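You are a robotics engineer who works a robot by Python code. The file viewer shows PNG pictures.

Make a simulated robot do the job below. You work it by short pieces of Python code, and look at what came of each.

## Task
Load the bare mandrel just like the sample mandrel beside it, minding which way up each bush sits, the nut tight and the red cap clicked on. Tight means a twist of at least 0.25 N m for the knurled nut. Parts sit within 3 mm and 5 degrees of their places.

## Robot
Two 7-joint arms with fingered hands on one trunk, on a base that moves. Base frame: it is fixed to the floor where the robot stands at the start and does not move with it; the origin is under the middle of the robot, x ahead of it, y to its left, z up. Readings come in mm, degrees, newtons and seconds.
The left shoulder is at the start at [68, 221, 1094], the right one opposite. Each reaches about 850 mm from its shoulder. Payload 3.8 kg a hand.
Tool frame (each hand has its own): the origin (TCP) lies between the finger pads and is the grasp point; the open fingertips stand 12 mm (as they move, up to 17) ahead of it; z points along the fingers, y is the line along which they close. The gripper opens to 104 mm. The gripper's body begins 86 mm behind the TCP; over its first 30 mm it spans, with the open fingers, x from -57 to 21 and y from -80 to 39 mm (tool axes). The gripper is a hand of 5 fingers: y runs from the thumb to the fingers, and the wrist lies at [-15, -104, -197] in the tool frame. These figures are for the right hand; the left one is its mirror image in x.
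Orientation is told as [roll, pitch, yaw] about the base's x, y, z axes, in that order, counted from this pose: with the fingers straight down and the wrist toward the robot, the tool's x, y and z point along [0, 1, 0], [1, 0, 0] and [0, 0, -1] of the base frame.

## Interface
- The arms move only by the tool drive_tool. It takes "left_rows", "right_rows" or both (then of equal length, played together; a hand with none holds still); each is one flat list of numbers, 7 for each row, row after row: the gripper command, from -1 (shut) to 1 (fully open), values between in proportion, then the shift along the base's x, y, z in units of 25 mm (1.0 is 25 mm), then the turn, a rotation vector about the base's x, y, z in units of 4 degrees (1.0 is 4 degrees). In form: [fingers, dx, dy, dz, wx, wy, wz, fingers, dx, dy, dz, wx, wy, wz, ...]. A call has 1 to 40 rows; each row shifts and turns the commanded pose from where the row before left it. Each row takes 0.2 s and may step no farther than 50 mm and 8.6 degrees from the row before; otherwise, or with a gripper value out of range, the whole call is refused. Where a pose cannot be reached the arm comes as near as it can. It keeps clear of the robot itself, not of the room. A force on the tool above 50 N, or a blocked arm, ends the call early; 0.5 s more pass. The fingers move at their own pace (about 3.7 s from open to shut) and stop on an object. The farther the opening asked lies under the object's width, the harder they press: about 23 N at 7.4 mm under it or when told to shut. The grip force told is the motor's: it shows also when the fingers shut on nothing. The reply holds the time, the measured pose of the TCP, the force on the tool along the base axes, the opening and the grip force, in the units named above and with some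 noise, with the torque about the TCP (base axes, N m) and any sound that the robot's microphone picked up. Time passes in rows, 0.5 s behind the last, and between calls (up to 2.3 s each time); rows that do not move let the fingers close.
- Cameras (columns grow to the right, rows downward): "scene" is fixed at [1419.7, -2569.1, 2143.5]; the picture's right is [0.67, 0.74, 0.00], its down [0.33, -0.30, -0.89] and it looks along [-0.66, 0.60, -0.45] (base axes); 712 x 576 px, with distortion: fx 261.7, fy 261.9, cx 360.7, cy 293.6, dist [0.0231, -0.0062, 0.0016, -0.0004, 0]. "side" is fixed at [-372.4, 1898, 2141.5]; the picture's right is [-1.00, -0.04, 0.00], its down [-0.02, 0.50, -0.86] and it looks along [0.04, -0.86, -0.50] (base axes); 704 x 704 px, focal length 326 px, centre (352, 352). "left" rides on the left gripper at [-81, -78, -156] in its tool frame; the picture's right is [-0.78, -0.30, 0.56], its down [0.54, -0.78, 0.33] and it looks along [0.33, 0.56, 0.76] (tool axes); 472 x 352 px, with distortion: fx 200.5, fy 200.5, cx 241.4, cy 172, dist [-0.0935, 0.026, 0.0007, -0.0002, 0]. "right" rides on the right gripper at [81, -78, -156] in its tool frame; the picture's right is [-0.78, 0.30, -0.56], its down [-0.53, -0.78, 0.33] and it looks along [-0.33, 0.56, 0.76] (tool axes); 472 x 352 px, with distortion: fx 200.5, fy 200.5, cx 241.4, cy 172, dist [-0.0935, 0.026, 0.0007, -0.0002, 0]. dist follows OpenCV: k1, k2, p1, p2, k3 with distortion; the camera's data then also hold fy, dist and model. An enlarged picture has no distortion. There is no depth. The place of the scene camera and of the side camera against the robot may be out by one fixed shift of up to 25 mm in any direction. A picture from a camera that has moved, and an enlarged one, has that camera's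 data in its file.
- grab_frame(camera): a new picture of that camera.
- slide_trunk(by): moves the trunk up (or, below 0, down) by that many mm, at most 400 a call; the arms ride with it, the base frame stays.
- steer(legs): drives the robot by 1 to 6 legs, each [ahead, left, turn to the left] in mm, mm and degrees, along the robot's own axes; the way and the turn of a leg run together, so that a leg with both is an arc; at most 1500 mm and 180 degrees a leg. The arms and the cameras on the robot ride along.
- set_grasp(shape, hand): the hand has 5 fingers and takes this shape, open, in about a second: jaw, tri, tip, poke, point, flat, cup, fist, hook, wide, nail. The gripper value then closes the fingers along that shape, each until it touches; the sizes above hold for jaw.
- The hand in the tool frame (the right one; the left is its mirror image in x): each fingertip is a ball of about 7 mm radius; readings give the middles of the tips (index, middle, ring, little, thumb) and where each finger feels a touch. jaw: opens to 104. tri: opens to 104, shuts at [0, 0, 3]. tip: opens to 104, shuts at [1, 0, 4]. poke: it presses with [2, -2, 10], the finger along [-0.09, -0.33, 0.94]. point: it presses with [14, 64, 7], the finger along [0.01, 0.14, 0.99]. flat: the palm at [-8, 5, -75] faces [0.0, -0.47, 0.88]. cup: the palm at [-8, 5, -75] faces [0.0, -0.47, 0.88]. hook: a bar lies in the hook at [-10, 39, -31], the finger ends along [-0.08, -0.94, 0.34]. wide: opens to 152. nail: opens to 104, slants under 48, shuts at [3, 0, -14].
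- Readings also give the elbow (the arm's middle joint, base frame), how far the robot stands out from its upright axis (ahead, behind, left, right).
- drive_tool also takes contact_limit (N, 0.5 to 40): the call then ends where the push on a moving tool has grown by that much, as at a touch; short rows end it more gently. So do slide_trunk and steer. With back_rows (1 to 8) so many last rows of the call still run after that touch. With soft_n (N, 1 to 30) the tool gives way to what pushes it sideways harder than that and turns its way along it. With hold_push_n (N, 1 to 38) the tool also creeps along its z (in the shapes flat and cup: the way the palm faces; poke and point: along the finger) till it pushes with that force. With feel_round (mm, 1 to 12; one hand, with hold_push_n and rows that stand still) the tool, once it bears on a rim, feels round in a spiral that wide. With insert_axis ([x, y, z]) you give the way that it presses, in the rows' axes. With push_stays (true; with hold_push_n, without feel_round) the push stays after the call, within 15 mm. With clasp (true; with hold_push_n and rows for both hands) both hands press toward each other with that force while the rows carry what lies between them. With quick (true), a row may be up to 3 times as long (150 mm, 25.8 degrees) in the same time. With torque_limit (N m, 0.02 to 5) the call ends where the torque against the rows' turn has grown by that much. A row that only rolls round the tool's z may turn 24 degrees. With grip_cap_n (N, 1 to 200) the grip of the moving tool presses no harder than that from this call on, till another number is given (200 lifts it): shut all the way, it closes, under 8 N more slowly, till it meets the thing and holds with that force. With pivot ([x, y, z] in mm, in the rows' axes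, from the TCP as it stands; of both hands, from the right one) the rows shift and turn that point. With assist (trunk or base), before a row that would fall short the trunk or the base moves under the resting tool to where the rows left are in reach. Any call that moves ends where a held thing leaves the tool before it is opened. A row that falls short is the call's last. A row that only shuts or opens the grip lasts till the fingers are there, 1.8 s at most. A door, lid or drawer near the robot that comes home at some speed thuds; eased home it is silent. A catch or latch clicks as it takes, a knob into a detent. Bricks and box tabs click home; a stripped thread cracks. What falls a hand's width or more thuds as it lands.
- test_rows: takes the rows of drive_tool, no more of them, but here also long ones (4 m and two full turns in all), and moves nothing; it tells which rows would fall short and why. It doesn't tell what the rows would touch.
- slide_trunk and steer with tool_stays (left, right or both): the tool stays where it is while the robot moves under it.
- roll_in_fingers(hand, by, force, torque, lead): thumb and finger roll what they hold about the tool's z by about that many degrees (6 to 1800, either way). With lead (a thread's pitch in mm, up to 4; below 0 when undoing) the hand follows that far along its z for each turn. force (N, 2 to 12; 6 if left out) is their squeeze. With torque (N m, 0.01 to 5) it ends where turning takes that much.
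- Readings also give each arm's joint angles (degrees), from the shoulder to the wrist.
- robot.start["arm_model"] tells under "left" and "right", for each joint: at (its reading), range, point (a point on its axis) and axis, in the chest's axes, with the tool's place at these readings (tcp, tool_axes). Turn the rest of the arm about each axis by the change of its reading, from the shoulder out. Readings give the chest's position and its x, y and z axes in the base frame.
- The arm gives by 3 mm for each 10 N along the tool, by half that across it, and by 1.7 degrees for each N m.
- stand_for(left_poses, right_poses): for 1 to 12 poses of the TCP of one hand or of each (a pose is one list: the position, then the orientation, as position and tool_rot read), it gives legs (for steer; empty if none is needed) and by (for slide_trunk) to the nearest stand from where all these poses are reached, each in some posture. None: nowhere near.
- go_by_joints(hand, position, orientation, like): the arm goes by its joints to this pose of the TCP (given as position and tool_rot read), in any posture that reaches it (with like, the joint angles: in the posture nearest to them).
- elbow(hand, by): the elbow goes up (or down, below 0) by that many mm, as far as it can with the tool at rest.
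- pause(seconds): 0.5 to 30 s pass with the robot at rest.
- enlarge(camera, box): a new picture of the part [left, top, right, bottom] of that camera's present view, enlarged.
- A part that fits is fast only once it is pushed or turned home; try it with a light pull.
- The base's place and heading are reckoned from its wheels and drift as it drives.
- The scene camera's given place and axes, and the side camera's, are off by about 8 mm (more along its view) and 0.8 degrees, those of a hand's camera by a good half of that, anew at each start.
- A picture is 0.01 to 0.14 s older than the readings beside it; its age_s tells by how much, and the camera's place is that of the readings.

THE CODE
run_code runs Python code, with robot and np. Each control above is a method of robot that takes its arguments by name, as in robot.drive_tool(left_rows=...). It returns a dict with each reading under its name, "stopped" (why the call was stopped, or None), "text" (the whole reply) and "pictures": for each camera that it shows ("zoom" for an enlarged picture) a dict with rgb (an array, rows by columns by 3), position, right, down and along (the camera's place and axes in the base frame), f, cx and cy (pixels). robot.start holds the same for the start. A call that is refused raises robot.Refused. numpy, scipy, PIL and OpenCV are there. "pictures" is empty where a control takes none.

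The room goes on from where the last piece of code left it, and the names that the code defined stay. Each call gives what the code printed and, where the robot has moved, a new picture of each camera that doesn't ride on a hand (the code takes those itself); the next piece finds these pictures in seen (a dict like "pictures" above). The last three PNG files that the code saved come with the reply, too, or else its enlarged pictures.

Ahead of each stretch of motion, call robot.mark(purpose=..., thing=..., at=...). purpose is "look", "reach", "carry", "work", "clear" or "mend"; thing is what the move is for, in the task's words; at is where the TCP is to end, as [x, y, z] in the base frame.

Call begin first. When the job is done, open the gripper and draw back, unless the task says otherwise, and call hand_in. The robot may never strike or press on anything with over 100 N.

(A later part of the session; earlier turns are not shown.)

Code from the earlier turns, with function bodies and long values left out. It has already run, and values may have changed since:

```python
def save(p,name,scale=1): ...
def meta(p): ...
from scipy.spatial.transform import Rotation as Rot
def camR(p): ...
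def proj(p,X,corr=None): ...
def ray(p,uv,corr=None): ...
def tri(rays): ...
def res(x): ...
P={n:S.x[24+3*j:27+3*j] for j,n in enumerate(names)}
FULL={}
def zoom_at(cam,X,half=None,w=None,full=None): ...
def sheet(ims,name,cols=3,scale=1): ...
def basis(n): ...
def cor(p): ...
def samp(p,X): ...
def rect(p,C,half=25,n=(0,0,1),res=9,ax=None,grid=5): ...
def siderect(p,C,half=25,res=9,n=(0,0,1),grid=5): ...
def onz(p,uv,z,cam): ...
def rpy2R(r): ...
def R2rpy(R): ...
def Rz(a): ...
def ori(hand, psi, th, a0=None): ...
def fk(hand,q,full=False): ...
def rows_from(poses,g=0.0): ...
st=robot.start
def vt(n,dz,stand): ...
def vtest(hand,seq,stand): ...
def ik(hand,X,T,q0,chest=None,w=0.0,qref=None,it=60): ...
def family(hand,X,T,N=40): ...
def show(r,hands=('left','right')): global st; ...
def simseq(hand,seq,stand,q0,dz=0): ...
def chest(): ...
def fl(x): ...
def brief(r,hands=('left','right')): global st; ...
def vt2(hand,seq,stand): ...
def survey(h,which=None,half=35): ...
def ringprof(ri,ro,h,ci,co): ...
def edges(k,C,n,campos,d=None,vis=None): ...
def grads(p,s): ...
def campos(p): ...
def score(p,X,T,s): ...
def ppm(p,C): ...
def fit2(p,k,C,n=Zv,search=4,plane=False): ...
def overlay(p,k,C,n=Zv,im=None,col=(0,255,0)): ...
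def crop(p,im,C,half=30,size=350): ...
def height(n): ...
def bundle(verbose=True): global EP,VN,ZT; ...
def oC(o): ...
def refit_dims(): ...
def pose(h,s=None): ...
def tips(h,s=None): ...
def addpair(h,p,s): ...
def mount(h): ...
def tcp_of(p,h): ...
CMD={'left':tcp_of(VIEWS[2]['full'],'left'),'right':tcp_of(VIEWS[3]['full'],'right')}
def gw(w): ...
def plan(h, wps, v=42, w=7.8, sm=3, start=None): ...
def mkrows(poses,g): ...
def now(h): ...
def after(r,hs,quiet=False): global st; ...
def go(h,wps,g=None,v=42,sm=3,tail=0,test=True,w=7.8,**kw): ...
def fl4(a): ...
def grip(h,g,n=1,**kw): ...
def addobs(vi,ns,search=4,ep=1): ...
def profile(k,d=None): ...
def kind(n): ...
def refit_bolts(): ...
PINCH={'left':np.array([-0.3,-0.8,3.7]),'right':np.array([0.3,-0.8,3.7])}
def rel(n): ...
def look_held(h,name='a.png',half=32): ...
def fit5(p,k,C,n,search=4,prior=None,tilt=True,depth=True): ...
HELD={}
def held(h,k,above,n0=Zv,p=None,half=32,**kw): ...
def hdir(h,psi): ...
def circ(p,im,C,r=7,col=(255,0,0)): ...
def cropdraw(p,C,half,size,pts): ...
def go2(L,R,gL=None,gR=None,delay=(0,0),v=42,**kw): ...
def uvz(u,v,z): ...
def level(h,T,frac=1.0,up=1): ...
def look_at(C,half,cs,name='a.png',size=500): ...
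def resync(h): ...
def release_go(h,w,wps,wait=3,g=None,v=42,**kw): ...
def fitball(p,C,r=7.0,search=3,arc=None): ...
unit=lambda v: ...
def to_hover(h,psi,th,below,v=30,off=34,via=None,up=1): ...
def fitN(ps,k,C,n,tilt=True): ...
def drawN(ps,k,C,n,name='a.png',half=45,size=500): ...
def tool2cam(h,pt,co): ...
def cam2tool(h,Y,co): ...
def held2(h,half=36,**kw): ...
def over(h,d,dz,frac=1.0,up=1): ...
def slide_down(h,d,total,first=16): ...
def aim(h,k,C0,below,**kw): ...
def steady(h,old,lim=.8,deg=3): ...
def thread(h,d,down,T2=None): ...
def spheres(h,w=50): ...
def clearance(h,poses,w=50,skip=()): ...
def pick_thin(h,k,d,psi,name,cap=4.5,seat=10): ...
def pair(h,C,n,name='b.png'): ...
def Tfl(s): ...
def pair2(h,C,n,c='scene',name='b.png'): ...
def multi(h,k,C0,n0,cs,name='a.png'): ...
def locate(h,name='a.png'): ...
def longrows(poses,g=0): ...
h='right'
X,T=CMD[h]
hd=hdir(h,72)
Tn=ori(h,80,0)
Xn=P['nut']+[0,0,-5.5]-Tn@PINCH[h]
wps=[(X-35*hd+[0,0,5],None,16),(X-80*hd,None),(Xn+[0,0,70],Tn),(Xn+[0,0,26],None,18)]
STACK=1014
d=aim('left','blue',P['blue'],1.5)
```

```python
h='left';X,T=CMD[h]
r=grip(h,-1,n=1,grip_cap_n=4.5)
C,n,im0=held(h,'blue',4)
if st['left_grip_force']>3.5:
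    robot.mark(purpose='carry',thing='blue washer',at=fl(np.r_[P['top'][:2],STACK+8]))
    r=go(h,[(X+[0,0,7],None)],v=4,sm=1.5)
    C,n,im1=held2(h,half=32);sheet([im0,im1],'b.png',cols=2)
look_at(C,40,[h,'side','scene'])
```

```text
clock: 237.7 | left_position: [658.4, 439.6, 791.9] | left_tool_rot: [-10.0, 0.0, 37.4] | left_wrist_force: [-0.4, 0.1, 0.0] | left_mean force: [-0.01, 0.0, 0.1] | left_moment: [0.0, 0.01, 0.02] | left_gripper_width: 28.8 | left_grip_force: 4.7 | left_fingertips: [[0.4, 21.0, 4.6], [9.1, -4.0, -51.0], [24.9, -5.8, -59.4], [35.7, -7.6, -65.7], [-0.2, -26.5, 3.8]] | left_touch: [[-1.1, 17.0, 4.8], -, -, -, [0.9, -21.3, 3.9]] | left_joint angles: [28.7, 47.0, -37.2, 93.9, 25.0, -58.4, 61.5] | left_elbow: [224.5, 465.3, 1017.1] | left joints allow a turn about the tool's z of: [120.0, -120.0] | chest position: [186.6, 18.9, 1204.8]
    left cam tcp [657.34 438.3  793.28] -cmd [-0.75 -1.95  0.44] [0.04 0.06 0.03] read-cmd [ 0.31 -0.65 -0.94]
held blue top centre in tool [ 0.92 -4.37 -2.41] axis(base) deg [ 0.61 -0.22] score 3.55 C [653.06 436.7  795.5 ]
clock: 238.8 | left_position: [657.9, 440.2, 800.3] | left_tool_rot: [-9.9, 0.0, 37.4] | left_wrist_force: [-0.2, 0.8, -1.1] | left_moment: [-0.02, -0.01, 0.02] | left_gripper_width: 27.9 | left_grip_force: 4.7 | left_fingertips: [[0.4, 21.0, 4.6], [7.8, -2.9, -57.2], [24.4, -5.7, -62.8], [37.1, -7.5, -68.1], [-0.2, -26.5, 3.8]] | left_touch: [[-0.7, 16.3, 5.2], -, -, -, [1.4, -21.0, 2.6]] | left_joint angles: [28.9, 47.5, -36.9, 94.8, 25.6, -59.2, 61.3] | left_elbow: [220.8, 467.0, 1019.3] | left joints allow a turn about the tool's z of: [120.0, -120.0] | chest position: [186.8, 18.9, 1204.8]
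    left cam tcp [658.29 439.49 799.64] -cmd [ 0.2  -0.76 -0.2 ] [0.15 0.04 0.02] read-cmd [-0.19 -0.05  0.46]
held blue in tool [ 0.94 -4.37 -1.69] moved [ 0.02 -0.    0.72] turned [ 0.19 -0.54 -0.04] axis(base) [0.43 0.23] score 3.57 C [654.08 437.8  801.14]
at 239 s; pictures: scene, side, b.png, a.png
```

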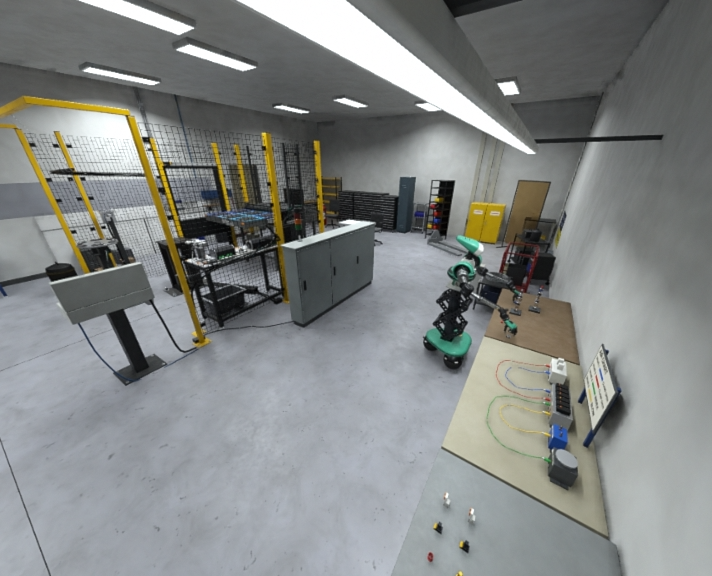

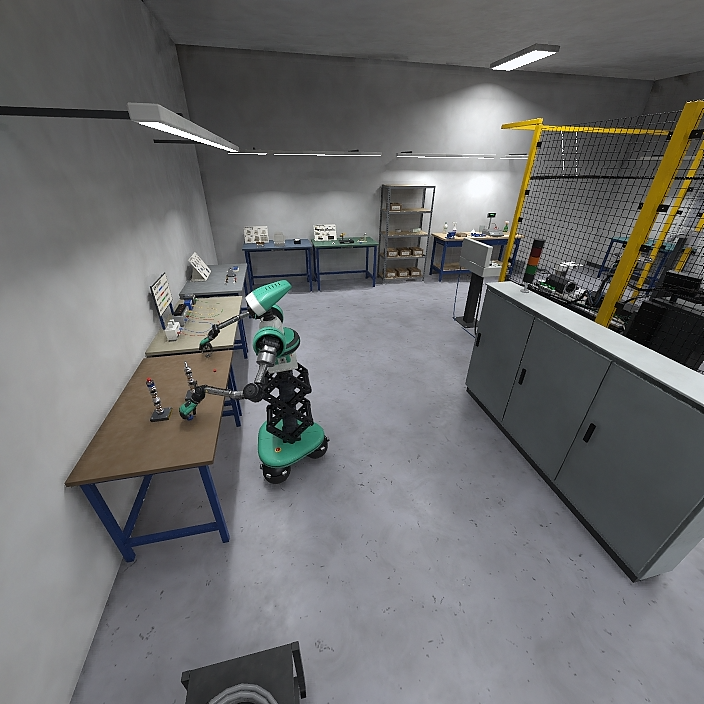

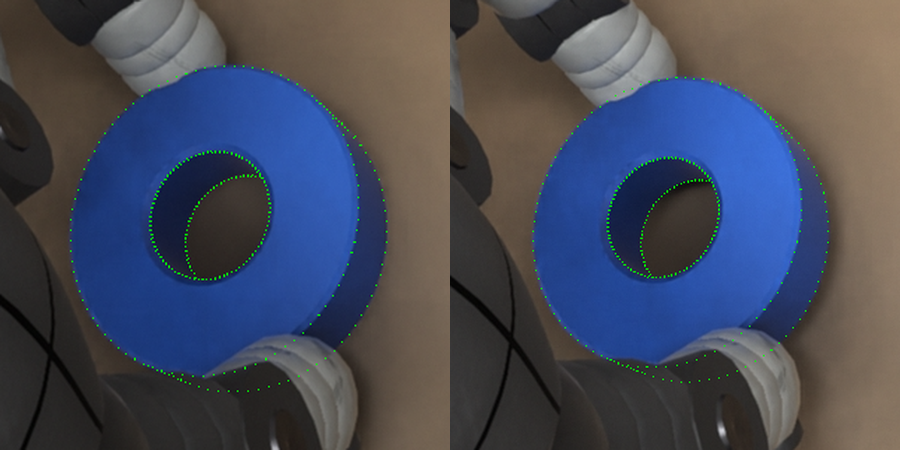

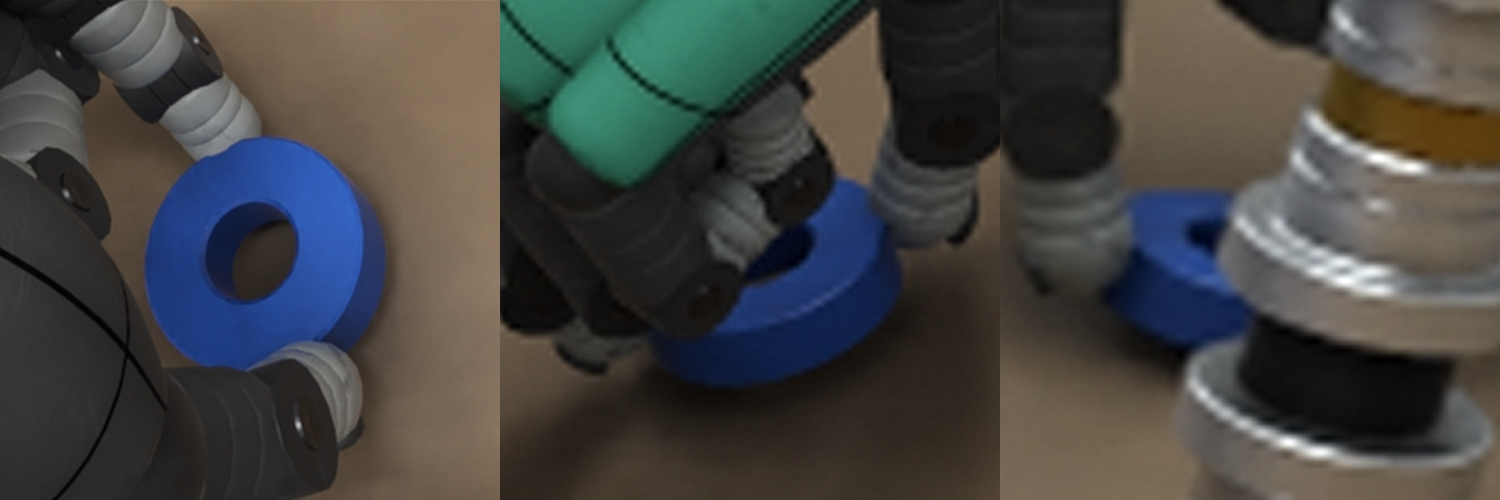

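```python
h='left';T2=level(h,ori(h,85,10));hd=hdir(h,85)
tgt=P['top']+[0,0,20]-T2@HELD[h][1]-38*hd
print(clearance(h,plan(h,[(tgt+[0,0,-15]-25*hd,T2),(tgt,None,20)],v=30),skip=('blue',)))
old=HELD[h]
r=to_hover(h,85,10,11,off=38)
C,n,im=held2(h);steady(h,old)
D=pair(h,C,n)
```

```text
{'table': (5, 0), 'top': (32, 1)}
clock: 242.1 | left_position: [717.1, 247.9, 1073.0] | left_tool_rot: [-9.8, -0.3, 20.5] | left_wrist_force: [-0.7, -0.3, -0.8] | left_moment: [-0.04, 0.03, 0.03] | left_gripper_width: 27.9 | left_grip_force: 4.0 | left_fingertips: [[0.4, 21.0, 4.6], [7.8, -2.9, -57.2], [24.4, -5.7, -62.8], [37.1, -7.5, -68.1], [-0.2, -26.5, 3.8]] | left_touch: [[-1.2, 15.6, 5.0], -, -, -, [0.4, -21.0, 3.4]] | left_joint angles: [64.7, 26.5, -41.4, 101.8, 37.3, -97.0, 53.9] | left_elbow: [376.5, 414.9, 1086.8] | left joints allow a turn about the tool's z of: [140.0, -120.0] | chest position: [186.9, 18.9, 1204.9]
    left cam tcp [ 718.81  248.05 1073.25] -cmd [ 0.51 -0.69 -0.21] [0.18 0.23 0.21] read-cmd [-1.2  -0.84 -0.46]
held blue in tool [ 1.25 -4.11 -1.04] moved [0.31 0.26 0.65] turned [-0.69 -0.07  0.12] axis(base) [-0.45 -0.36] score 3.44 C [ 714.46  247.93 1074.04]
hand cam: tip [ 728.07  213.29 1054.92] 4.12 tip-part [ 13.61 -34.64 -19.12]
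side tip-part [ 13.77 -34.26 -19.7 ] mismatch [ 0.07  0.51 -0.47] 3.7 tipfit [-0.03 -0.04  0.03]
scene tip-part [ 13.65 -34.27 -19.92] mismatch [ 0.06 -0.49 -0.55] 3.92 tipfit [0.28 0.14 0.19]
at 242 s; pictures: scene, side, b.png
```

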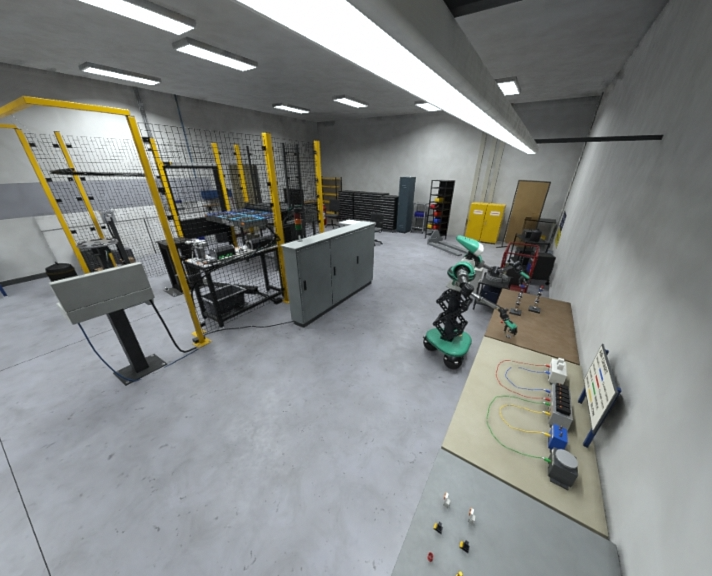

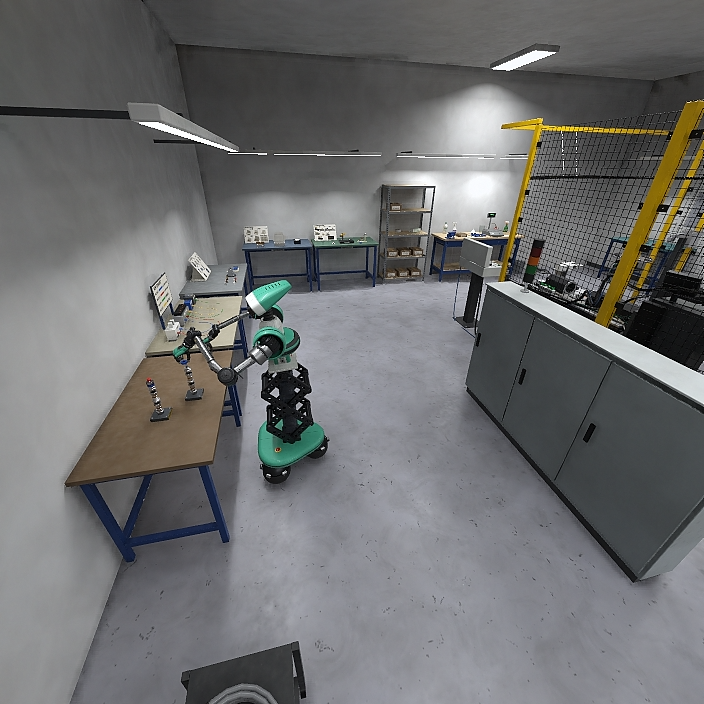

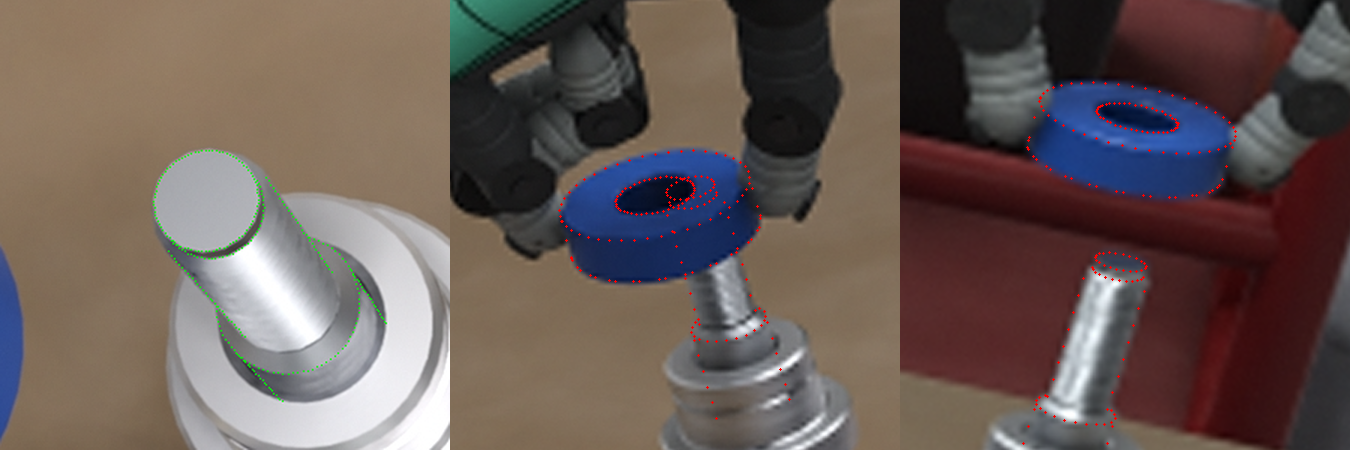

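```python
h='left';old=HELD[h]
r=thread(h,(D[1]+D[2])/2,26)
C,n,im=held2(h);steady(h,old)
D=pair(h,C,n);sheet([im],'a.png',cols=1)
```

```text
clock: 244.3 | left_position: [732.9, 214.4, 1046.7] | left_tool_rot: [-9.8, -0.3, 20.5] | left_wrist_force: [0.0, -0.2, -0.8] | left_moment: [0.03, 0.01, -0.01] | left_gripper_width: 27.9 | left_grip_force: 4.4 | left_fingertips: [[0.4, 21.0, 4.6], [7.8, -2.9, -57.2], [24.4, -5.7, -62.8], [37.1, -7.5, -68.1], [-0.2, -26.5, 3.8]] | left_touch: [[-0.6, 16.2, 4.1], -, -, -, [1.0, -20.9, 3.2]] | left_joint angles: [63.7, 22.1, -45.0, 98.8, 33.0, -94.5, 56.3] | left_elbow: [388.9, 394.6, 1074.1] | left joints allow a turn about the tool's z of: [140.0, -110.0] | chest position: [186.8, 18.9, 1204.9]
    left cam tcp [ 731.99  215.48 1047.  ] -cmd [-0.02  1.   -0.46] [0.2  0.19 0.3 ] read-cmd [ 0.9  -0.07 -0.76]
held blue in tool [ 1.2  -4.08 -1.1 ] moved [-0.05  0.03 -0.06] turned [ 0.71 -0.15 -0.12] axis(base) [0.14 0.02] score 3.12 C [ 727.68  215.32 1047.85]
hand cam: tip [ 726.45  213.11 1054.92] 3.14 tip-part [-1.23 -2.21  7.07]
side tip-part [-1.08 -1.85  6.12] mismatch [ 0.15  0.12 -1.12] 3.08 tipfit [ 0.11  0.08 -0.01]
scene tip-part [-1.22 -1.91  5.98] mismatch [-0.04 -0.84 -0.83] 3.28 tipfit [0.31 0.21 0.35]
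at 244 s; pictures: scene, side, b.png, a.png
```

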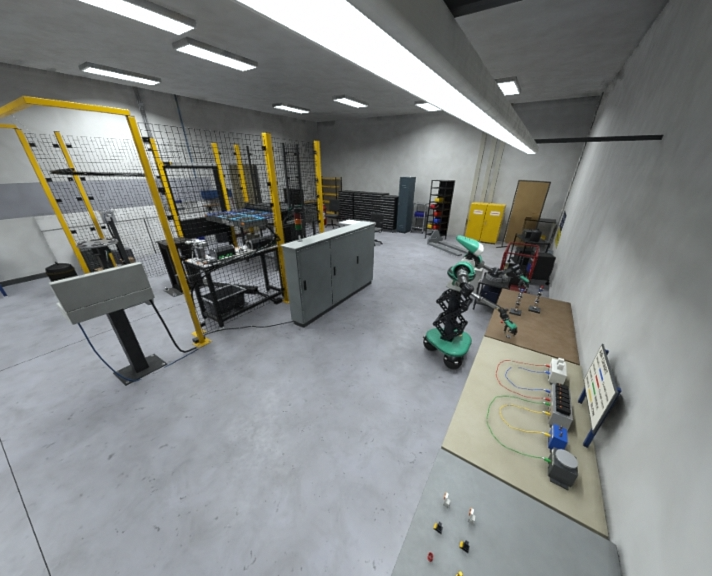

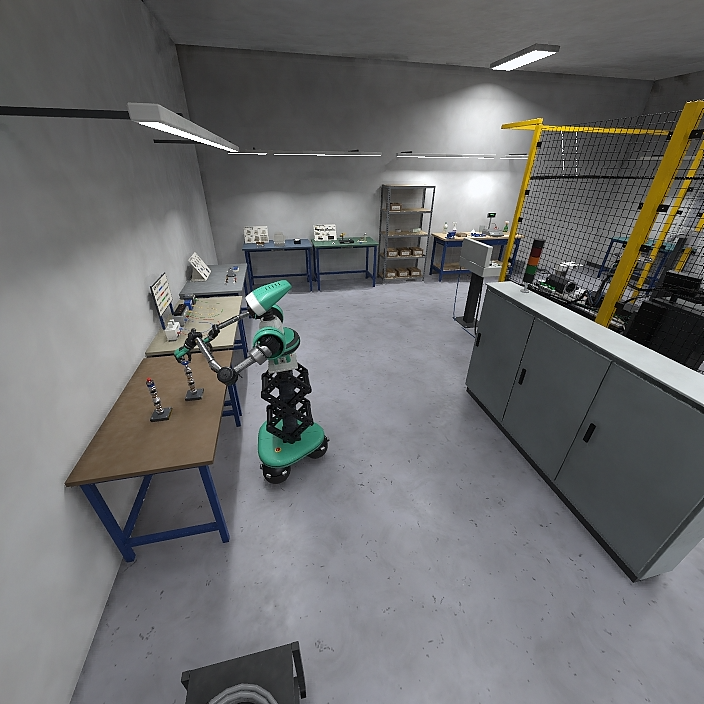

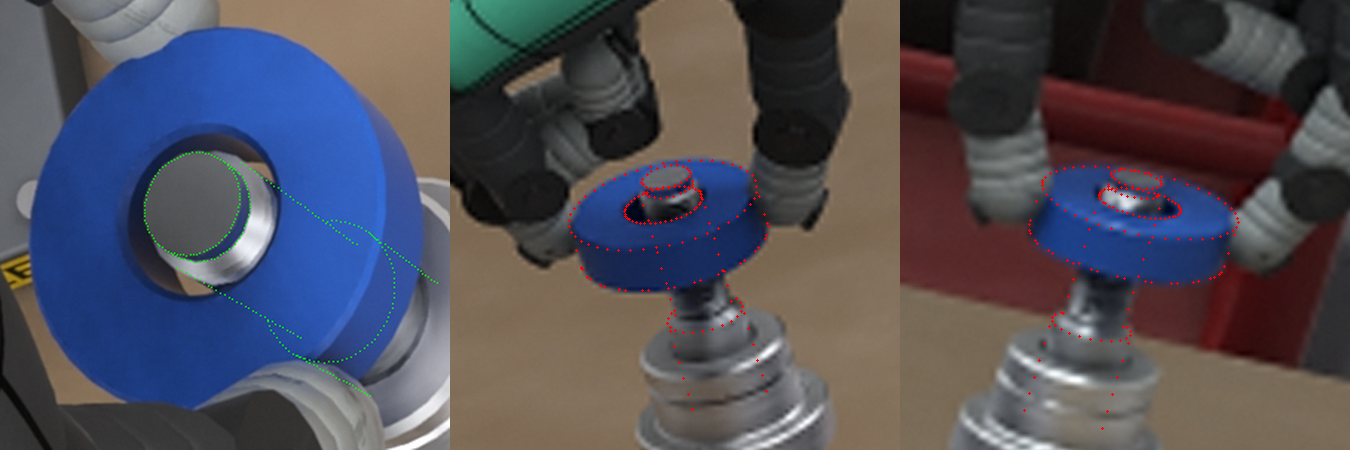

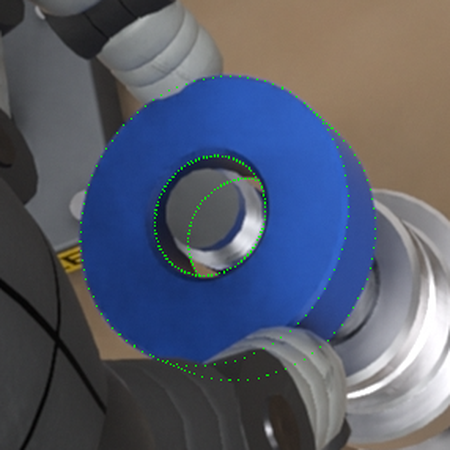

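```python
h='left';old=HELD[h];X,T=CMD[h];d=np.array([-1.05,-1.7,0])
r=go(h,[(X+d+[0,0,-3],None,3),(X+d+[0,0,-23.8],None)],v=4,sm=1,contact_limit=2.5)
C,n,im=held2(h)
D=pair(h,C,n)
```

```text
clock: 246.5 | left_position: [731.9, 212.3, 1028.0] | left_tool_rot: [-9.8, -0.3, 20.5] | left_wrist_force: [1.6, 0.5, -1.4] | left_moment: [0.02, -0.02, -0.01] | left_gripper_width: 27.9 | left_grip_force: 3.8 | left_fingertips: [[0.4, 21.0, 4.6], [7.8, -2.9, -57.2], [24.4, -5.7, -62.8], [37.1, -7.5, -68.1], [-0.1, -25.1, 3.2]] | left_touch: [[-1.3, 16.6, 5.0], -, -, -, [1.2, -19.7, 3.3]] | left_joint angles: [62.1, 23.1, -46.8, 99.5, 32.3, -92.4, 57.6] | left_elbow: [380.5, 395.4, 1067.9] | left joints allow a turn about the tool's z of: [140.0, -110.0] | chest position: [186.3, 19.9, 1205.0] | stopped in row 8 (left hand): the force on the tool changed by as much as was asked; the commanded pose now lies on the row's line, as far along as the tool got
STOPPED stopped in row 8 (left hand): the force on the tool changed by as much as was asked; the commanded pose now lies on the row's line, as far along as the tool got
    left cam tcp [ 730.97  211.72 1028.38] -cmd [ 0.02 -1.06  4.72] [0.21 0.13 0.3 ] read-cmd [ 0.95 -0.47  4.34]
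held blue in tool [ 1.27 -3.53 -1.14] moved [ 0.07  0.55 -0.04] turned [-0.48  3.31  0.11] axis(base) [ 0.78 -3.26] score 2.55 C [ 727.15  211.82 1029.26]
hand cam: tip [ 727.46  212.87 1054.92] 3.08 tip-part [ 0.31  1.04 25.66]
side tip-part [ 0.11  0.81 26.07] mismatch [-0.25 -0.22  0.38] 2.23 tipfit [ 1.12 -1.26  3.1 ]
scene tip-part [ 0.11  0.9  25.67] mismatch [-0.35 -0.15 -0.11] 2.77 tipfit [0.32 0.25 0.45]
at 246 s; pictures: scene, side, b.png
```

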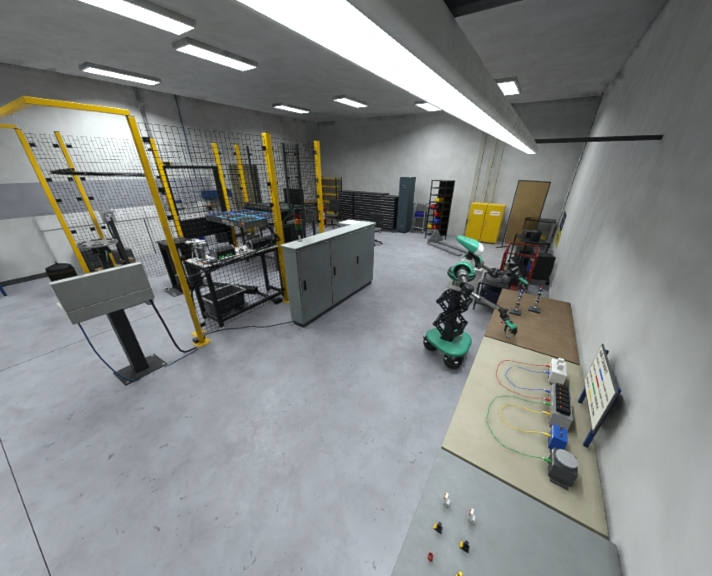

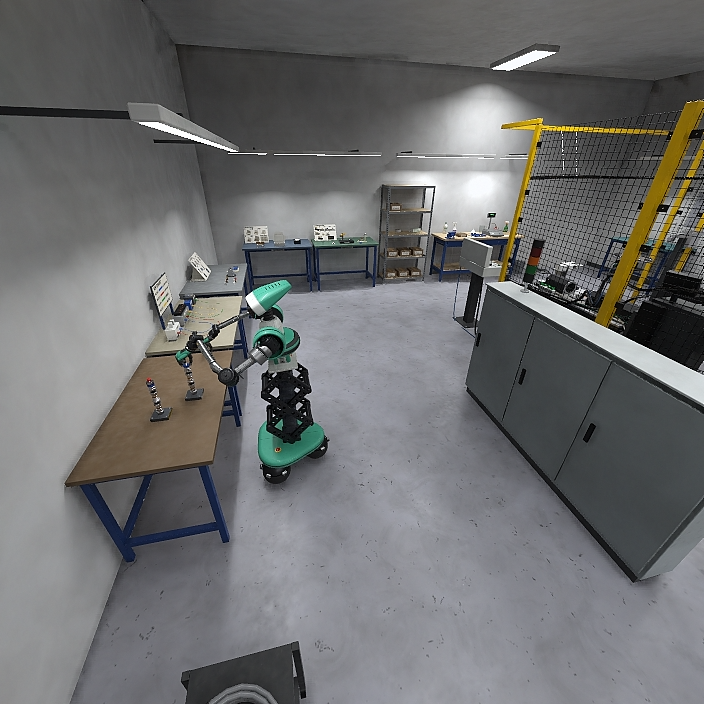

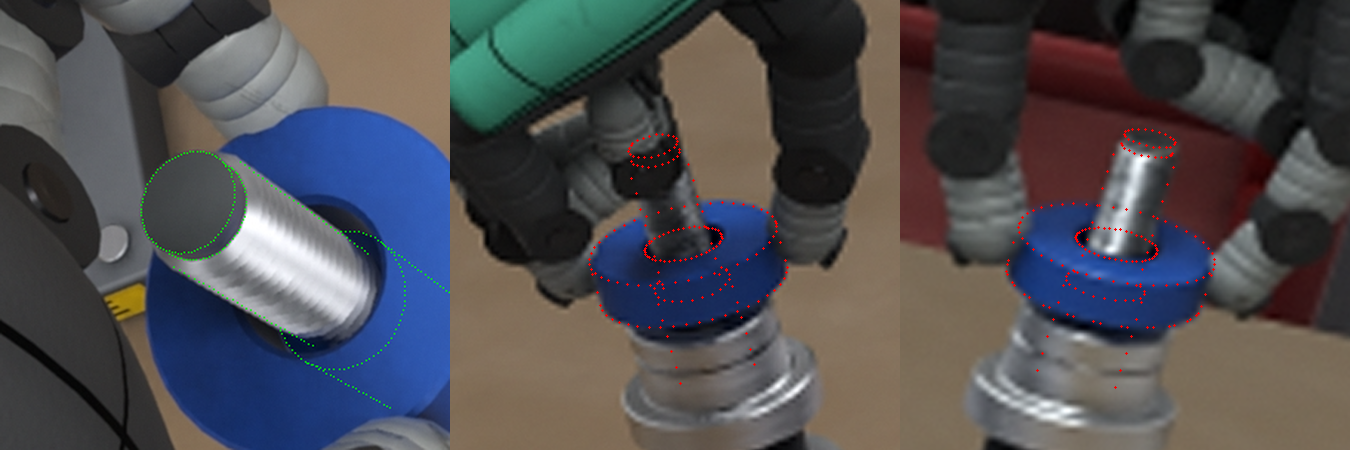

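```python
h='left';X,T=CMD[h];d=np.array([.7,.8,0])
r=go(h,[(X+d+[0,0,-1],None,1.5),(X+d+[0,0,-4.8],None)],v=1.8,sm=.6,contact_limit=3.5)
C,n,im=held2(h)
D=pair(h,C,n)
```

```text
clock: 247.8 | left_position: [730.7, 212.3, 1023.3] | left_tool_rot: [-9.8, -0.3, 20.5] | left_wrist_force: [-0.9, 0.6, -1.2] | left_moment: [-0.02, 0.0, -0.02] | left_gripper_width: 28.1 | left_grip_force: 4.2 | left_fingertips: [[0.4, 21.0, 4.6], [7.8, -2.9, -57.2], [24.4, -5.7, -62.8], [37.1, -7.5, -68.1], [0.6, -26.6, 3.0]] | left_touch: [[-0.9, 16.2, 4.9], -, -, -, [0.9, -20.6, 3.2]] | left_joint angles: [61.6, 23.2, -46.9, 99.3, 32.1, -91.7, 57.5] | left_elbow: [379.3, 395.7, 1065.0] | left joints allow a turn about the tool's z of: [140.0, -110.0] | chest position: [186.0, 19.6, 1205.0]
    left cam tcp [ 733.03  212.54 1022.69] -cmd [ 1.35  0.03 -0.89] [-0.12  0.03 -0.04] read-cmd [-0.97 -0.22 -0.28]
held blue in tool [ 1.25 -3.7  -0.71] moved [-0.02 -0.17  0.42] turned [ 1.19 -2.53 -0.28] axis(base) [ 1.06 -0.35] score 2.48 C [ 729.08  212.51 1023.16]
hand cam: tip [ 728.12  211.85 1054.92] 3.22 tip-part [-0.96 -0.66 31.76]
side tip-part [-0.47  0.02 30.4 ] mismatch [-0.22  1.89 -0.61] 2.37 tipfit [-0.11  0.32 -0.61]
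scene tip-part [-0.42  0.12 29.78] mismatch [ 0.6   0.54 -1.9 ] 2.5 tipfit [0.35 0.23 0.37]
at 248 s; pictures: scene, side, b.png
```

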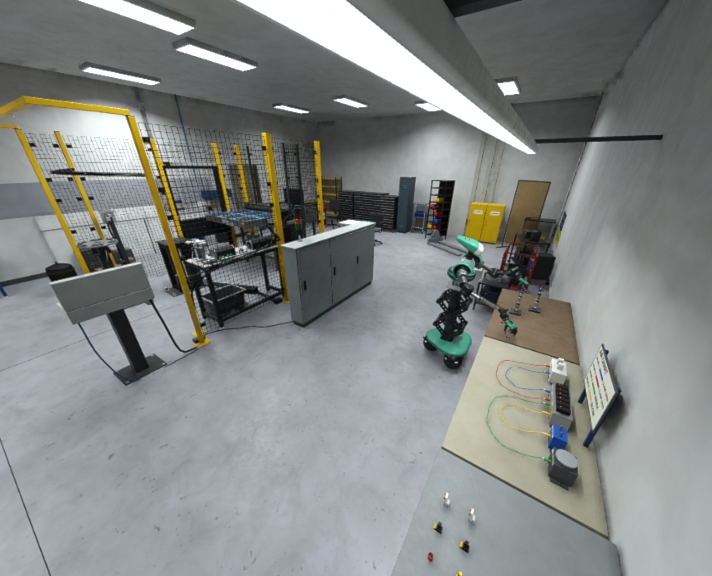

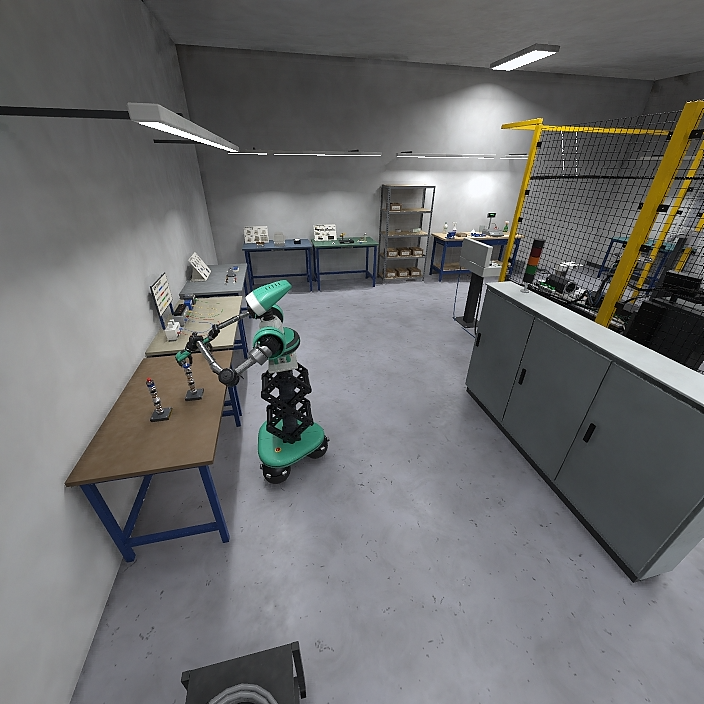

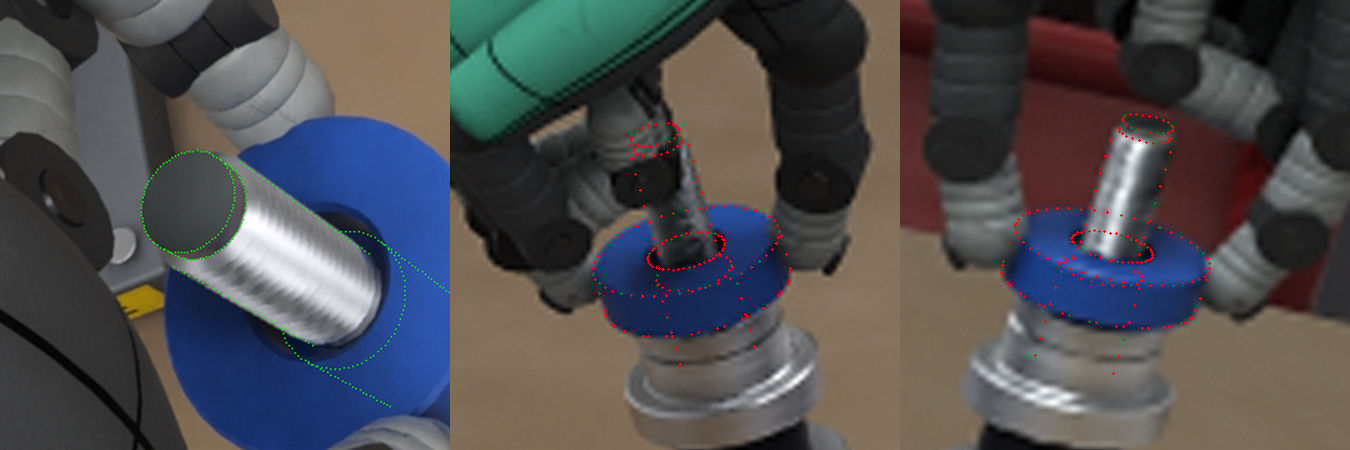

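```python
h='left';X,T=CMD[h];hd=hdir(h,85)
Xr=np.array([470,600,900.]);Tr=ori(h,60,10)
wps=[(X-10*hd+[0,0,12],None,10),(X-50*hd+[0,0,14],None,22),(X-100*hd+[-20,0,5],None),(Xr,Tr)]
print(clearance(h,plan(h,wps),skip=('blue',)))
robot.mark(purpose='clear',thing='blue washer',at=fl(Xr))
r=release_go(h,55,wps,wait=4);STACK=1024.6;LEFTON=['nut','cap']
look_at(P['top']-[0,0,30],50,['side','scene'])
d=aim('right','nut',P['nut'],6)
```

```text
{'top': (4, 10)}
clock: 253.6 | left_position: [468.3, 599.4, 899.5] | left_tool_rot: [-10.1, 0.0, 44.8] | left_wrist_force: [0.1, 0.4, 0.5] | left_moment: [-0.03, 0.01, 0.03] | left_gripper_width: 54.9 | left_grip_force: 0.1 | left_fingertips: [[0.0, 33.7, 3.8], [8.6, -3.9, -46.9], [25.2, -6.7, -54.9], [35.2, -9.5, -61.8], [0.1, -35.5, 3.4]] | left_joint angles: [13.4, 112.5, -43.9, 114.7, 50.7, -22.8, 85.3] | left_elbow: [105.5, 513.4, 1296.2] | left joints allow a turn about the tool's z of: [360.0, -140.0] | chest position: [187.1, 19.4, 1204.5]
    left cam tcp [468.07 598.02 899.04] -cmd [-1.93 -1.98 -1.36] [ 0.05 -0.07 -0.44] read-cmd [-1.7 -0.6 -0.9]
part [ 851.34 -290.02  796.72] vs map [-0.82  0.52 -2.57] score 4.32 move [ -1.37   0.17 -27.73]
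at 254 s; pictures: scene, side, a.png, b.png
```

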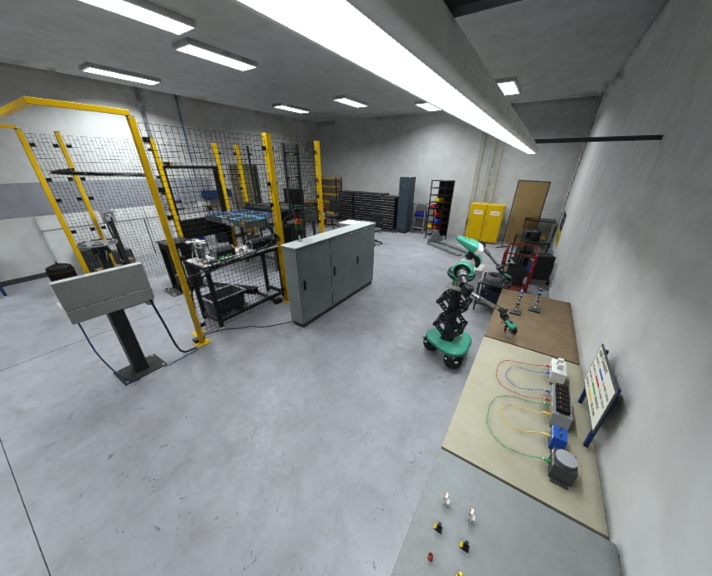

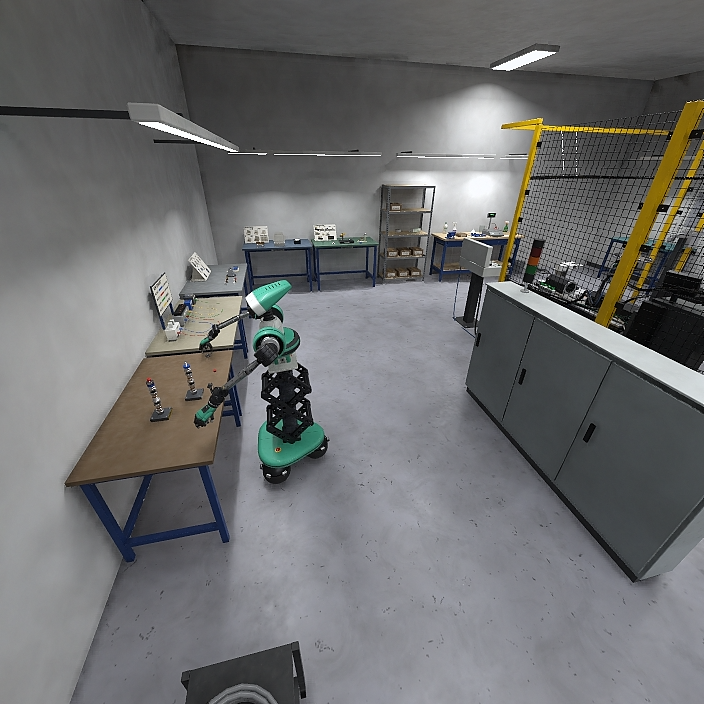

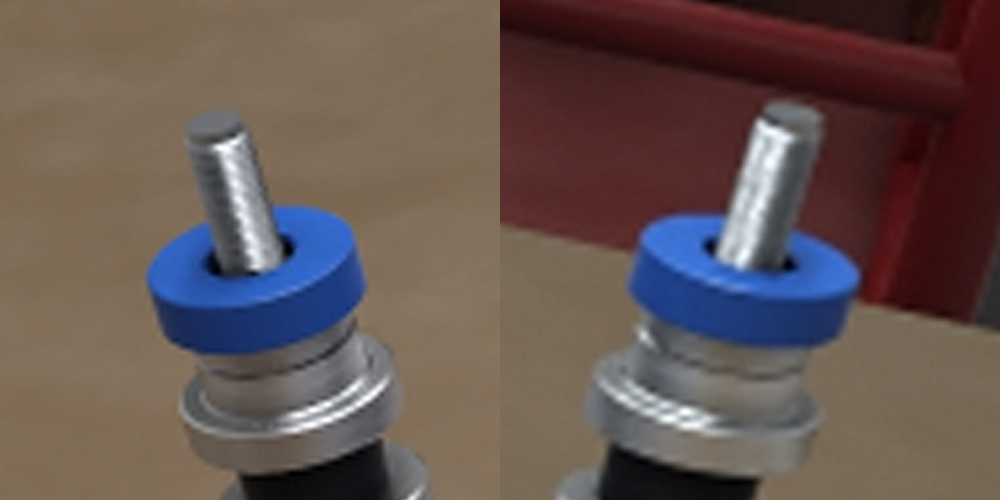

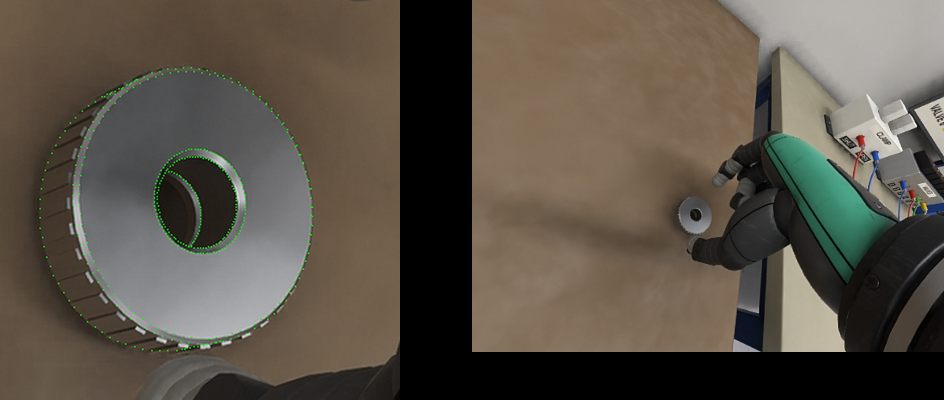

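```python
def stackview(c,top,res=4.5,zs=(1030,960,890,820)):
    ims=[]
    for z in zs:
        C=np.r_[top[:2],z];p=zoom_at(c,C,half=60,full=FULL[c]);ims.append(np.asarray(siderect(p,C,half=35,res=res,grid=1000)))
    return np.concatenate(ims,0)
ims=[stackview(c,P[n],res=3.6) for c in ('side','scene') for n in ('scap','top')]
sheet(ims,'a.png',cols=4)
look_at(P['nut']-[0,0,8],35,['side','scene'],name='b.png')
look_at(P['scap']-[0,0,25],35,['side','scene','left'],name='c.png')
```

```text
at 254 s; pictures: a.png, b.png, c.png
```

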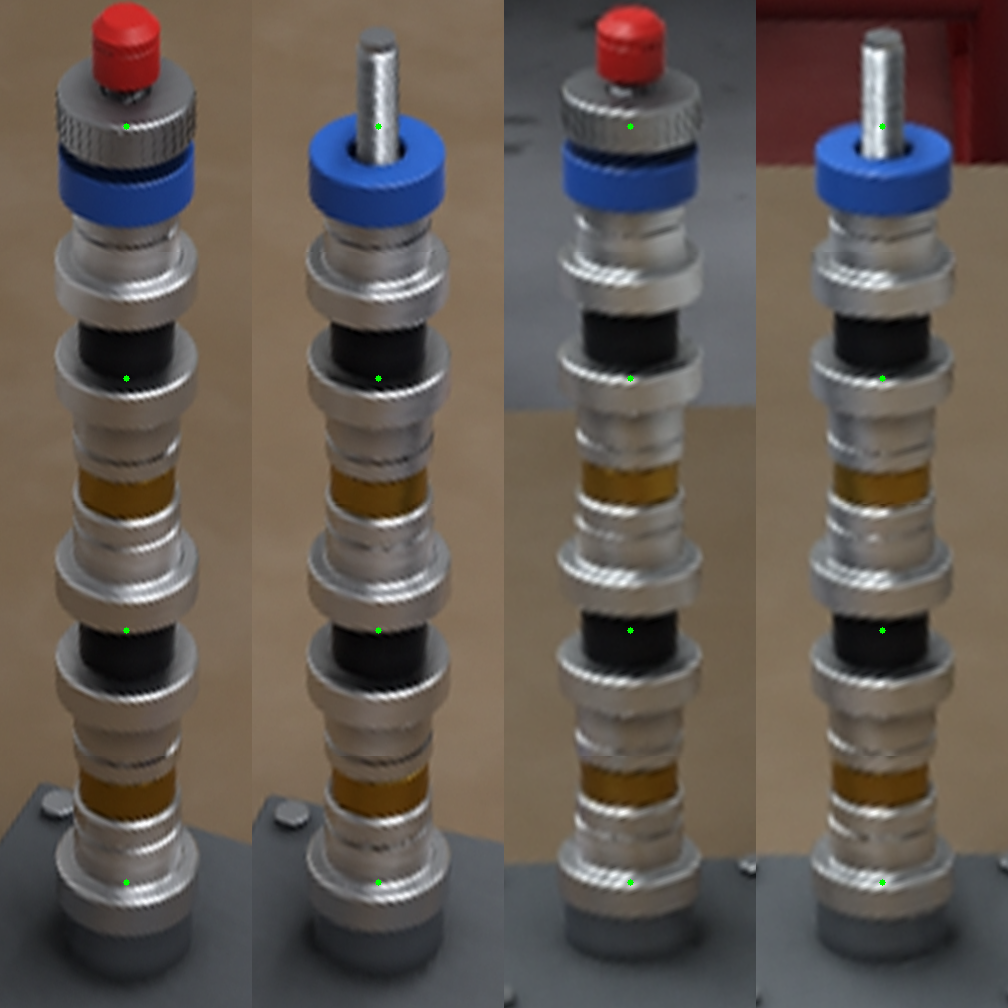

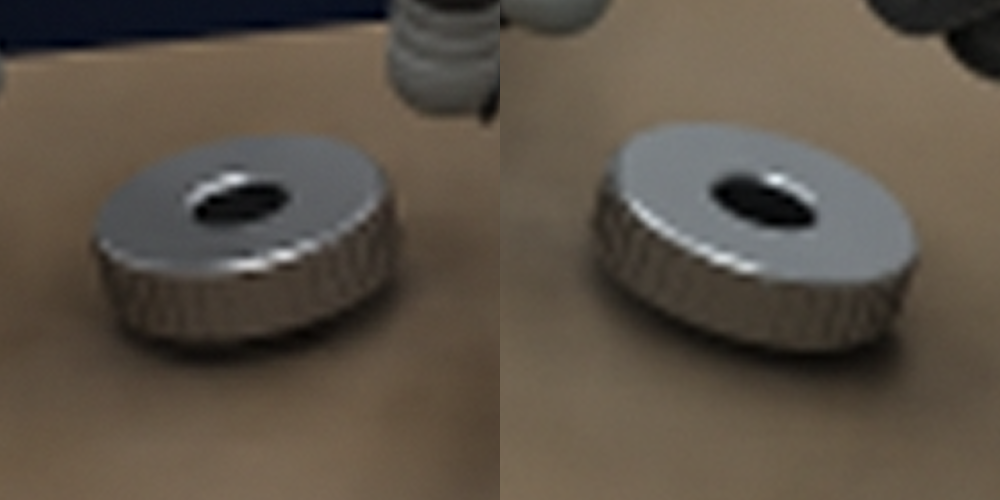

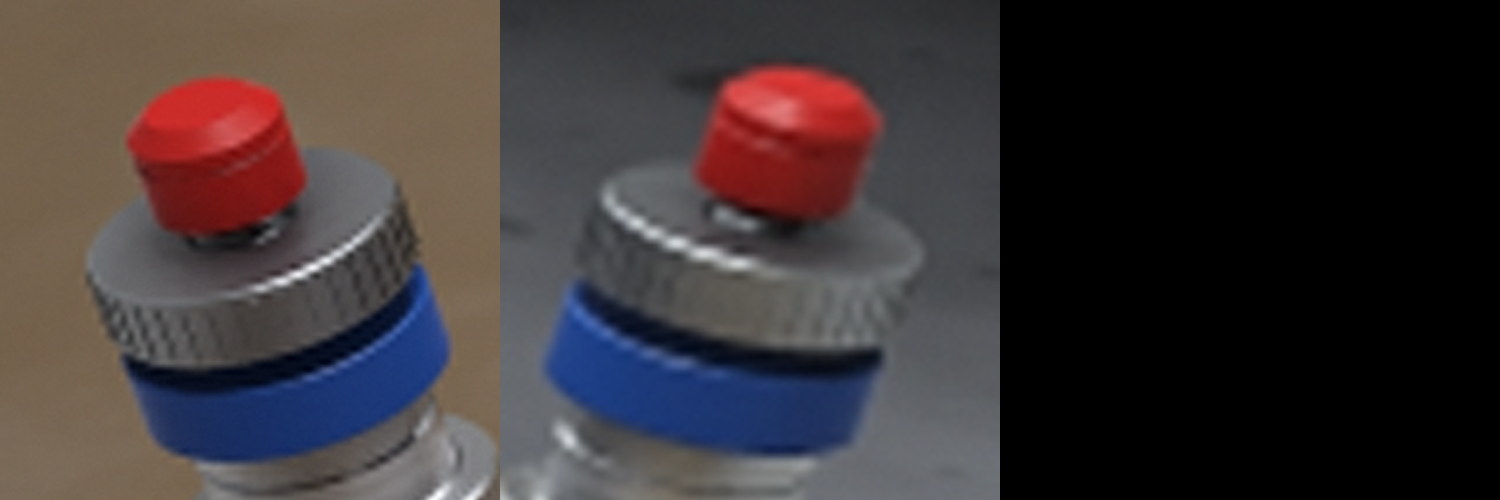

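```python
h='right';X,T=CMD[h];d=np.array([-1.37,0.17,-27.0])
robot.mark(purpose='reach',thing='knurled nut',at=fl(X+d))
r=go(h,[(X+d+[0,0,5],T,5),(X+d,T,2)],sm=1.5,contact_limit=2.0)
C,n,im0=held(h,'nut',5,tilt=False);Xc,Tc,f=now(h);e=Xc+Tc@PINCH[h]-C;print('pinch-part',e,e@Tc)
sheet([im0],'b.png',cols=1);look_at(C,40,[h,'side','scene'])
```

```text
clock: 255.6 | right_position: [855.2, -291.8, 793.2] | right_tool_rot: [0.1, 0.1, 5.4] | right_wrist_force: [-0.8, 0.4, 0.3] | right_moment: [0.06, -0.01, 0.0] | right_gripper_width: 53.2 | right_grip_force: 0.0 | right_fingertips: [[0.1, 34.6, 3.2], [-8.5, -4.1, -47.1], [-25.5, -7.3, -54.4], [-36.7, -7.7, -61.6], [1.0, -35.0, 3.0]] | right_joint angles: [62.4, 66.5, -81.3, 73.5, 64.4, -31.6, 29.9] | right_elbow: [463.8, -404.8, 1127.2] | right joints allow a turn about the tool's z of: [100.0, 0.0] | chest position: [187.1, 19.5, 1204.5]
    right cam tcp [ 853.91 -293.02  793.38] -cmd [ 1.42 -0.59 -1.52] [0.09 0.07 0.01] read-cmd [ 2.72  0.62 -1.69]
held nut top centre in tool [ 2.33 -1.99 -3.28] axis(base) deg [0. 0.] score 4.32 C [ 851.71 -290.89  796.66]
pinch-part [ 0.5  -0.08 -4.98] [-0.13  0.49  4.98]
at 256 s; pictures: scene, side, b.png, a.png
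```

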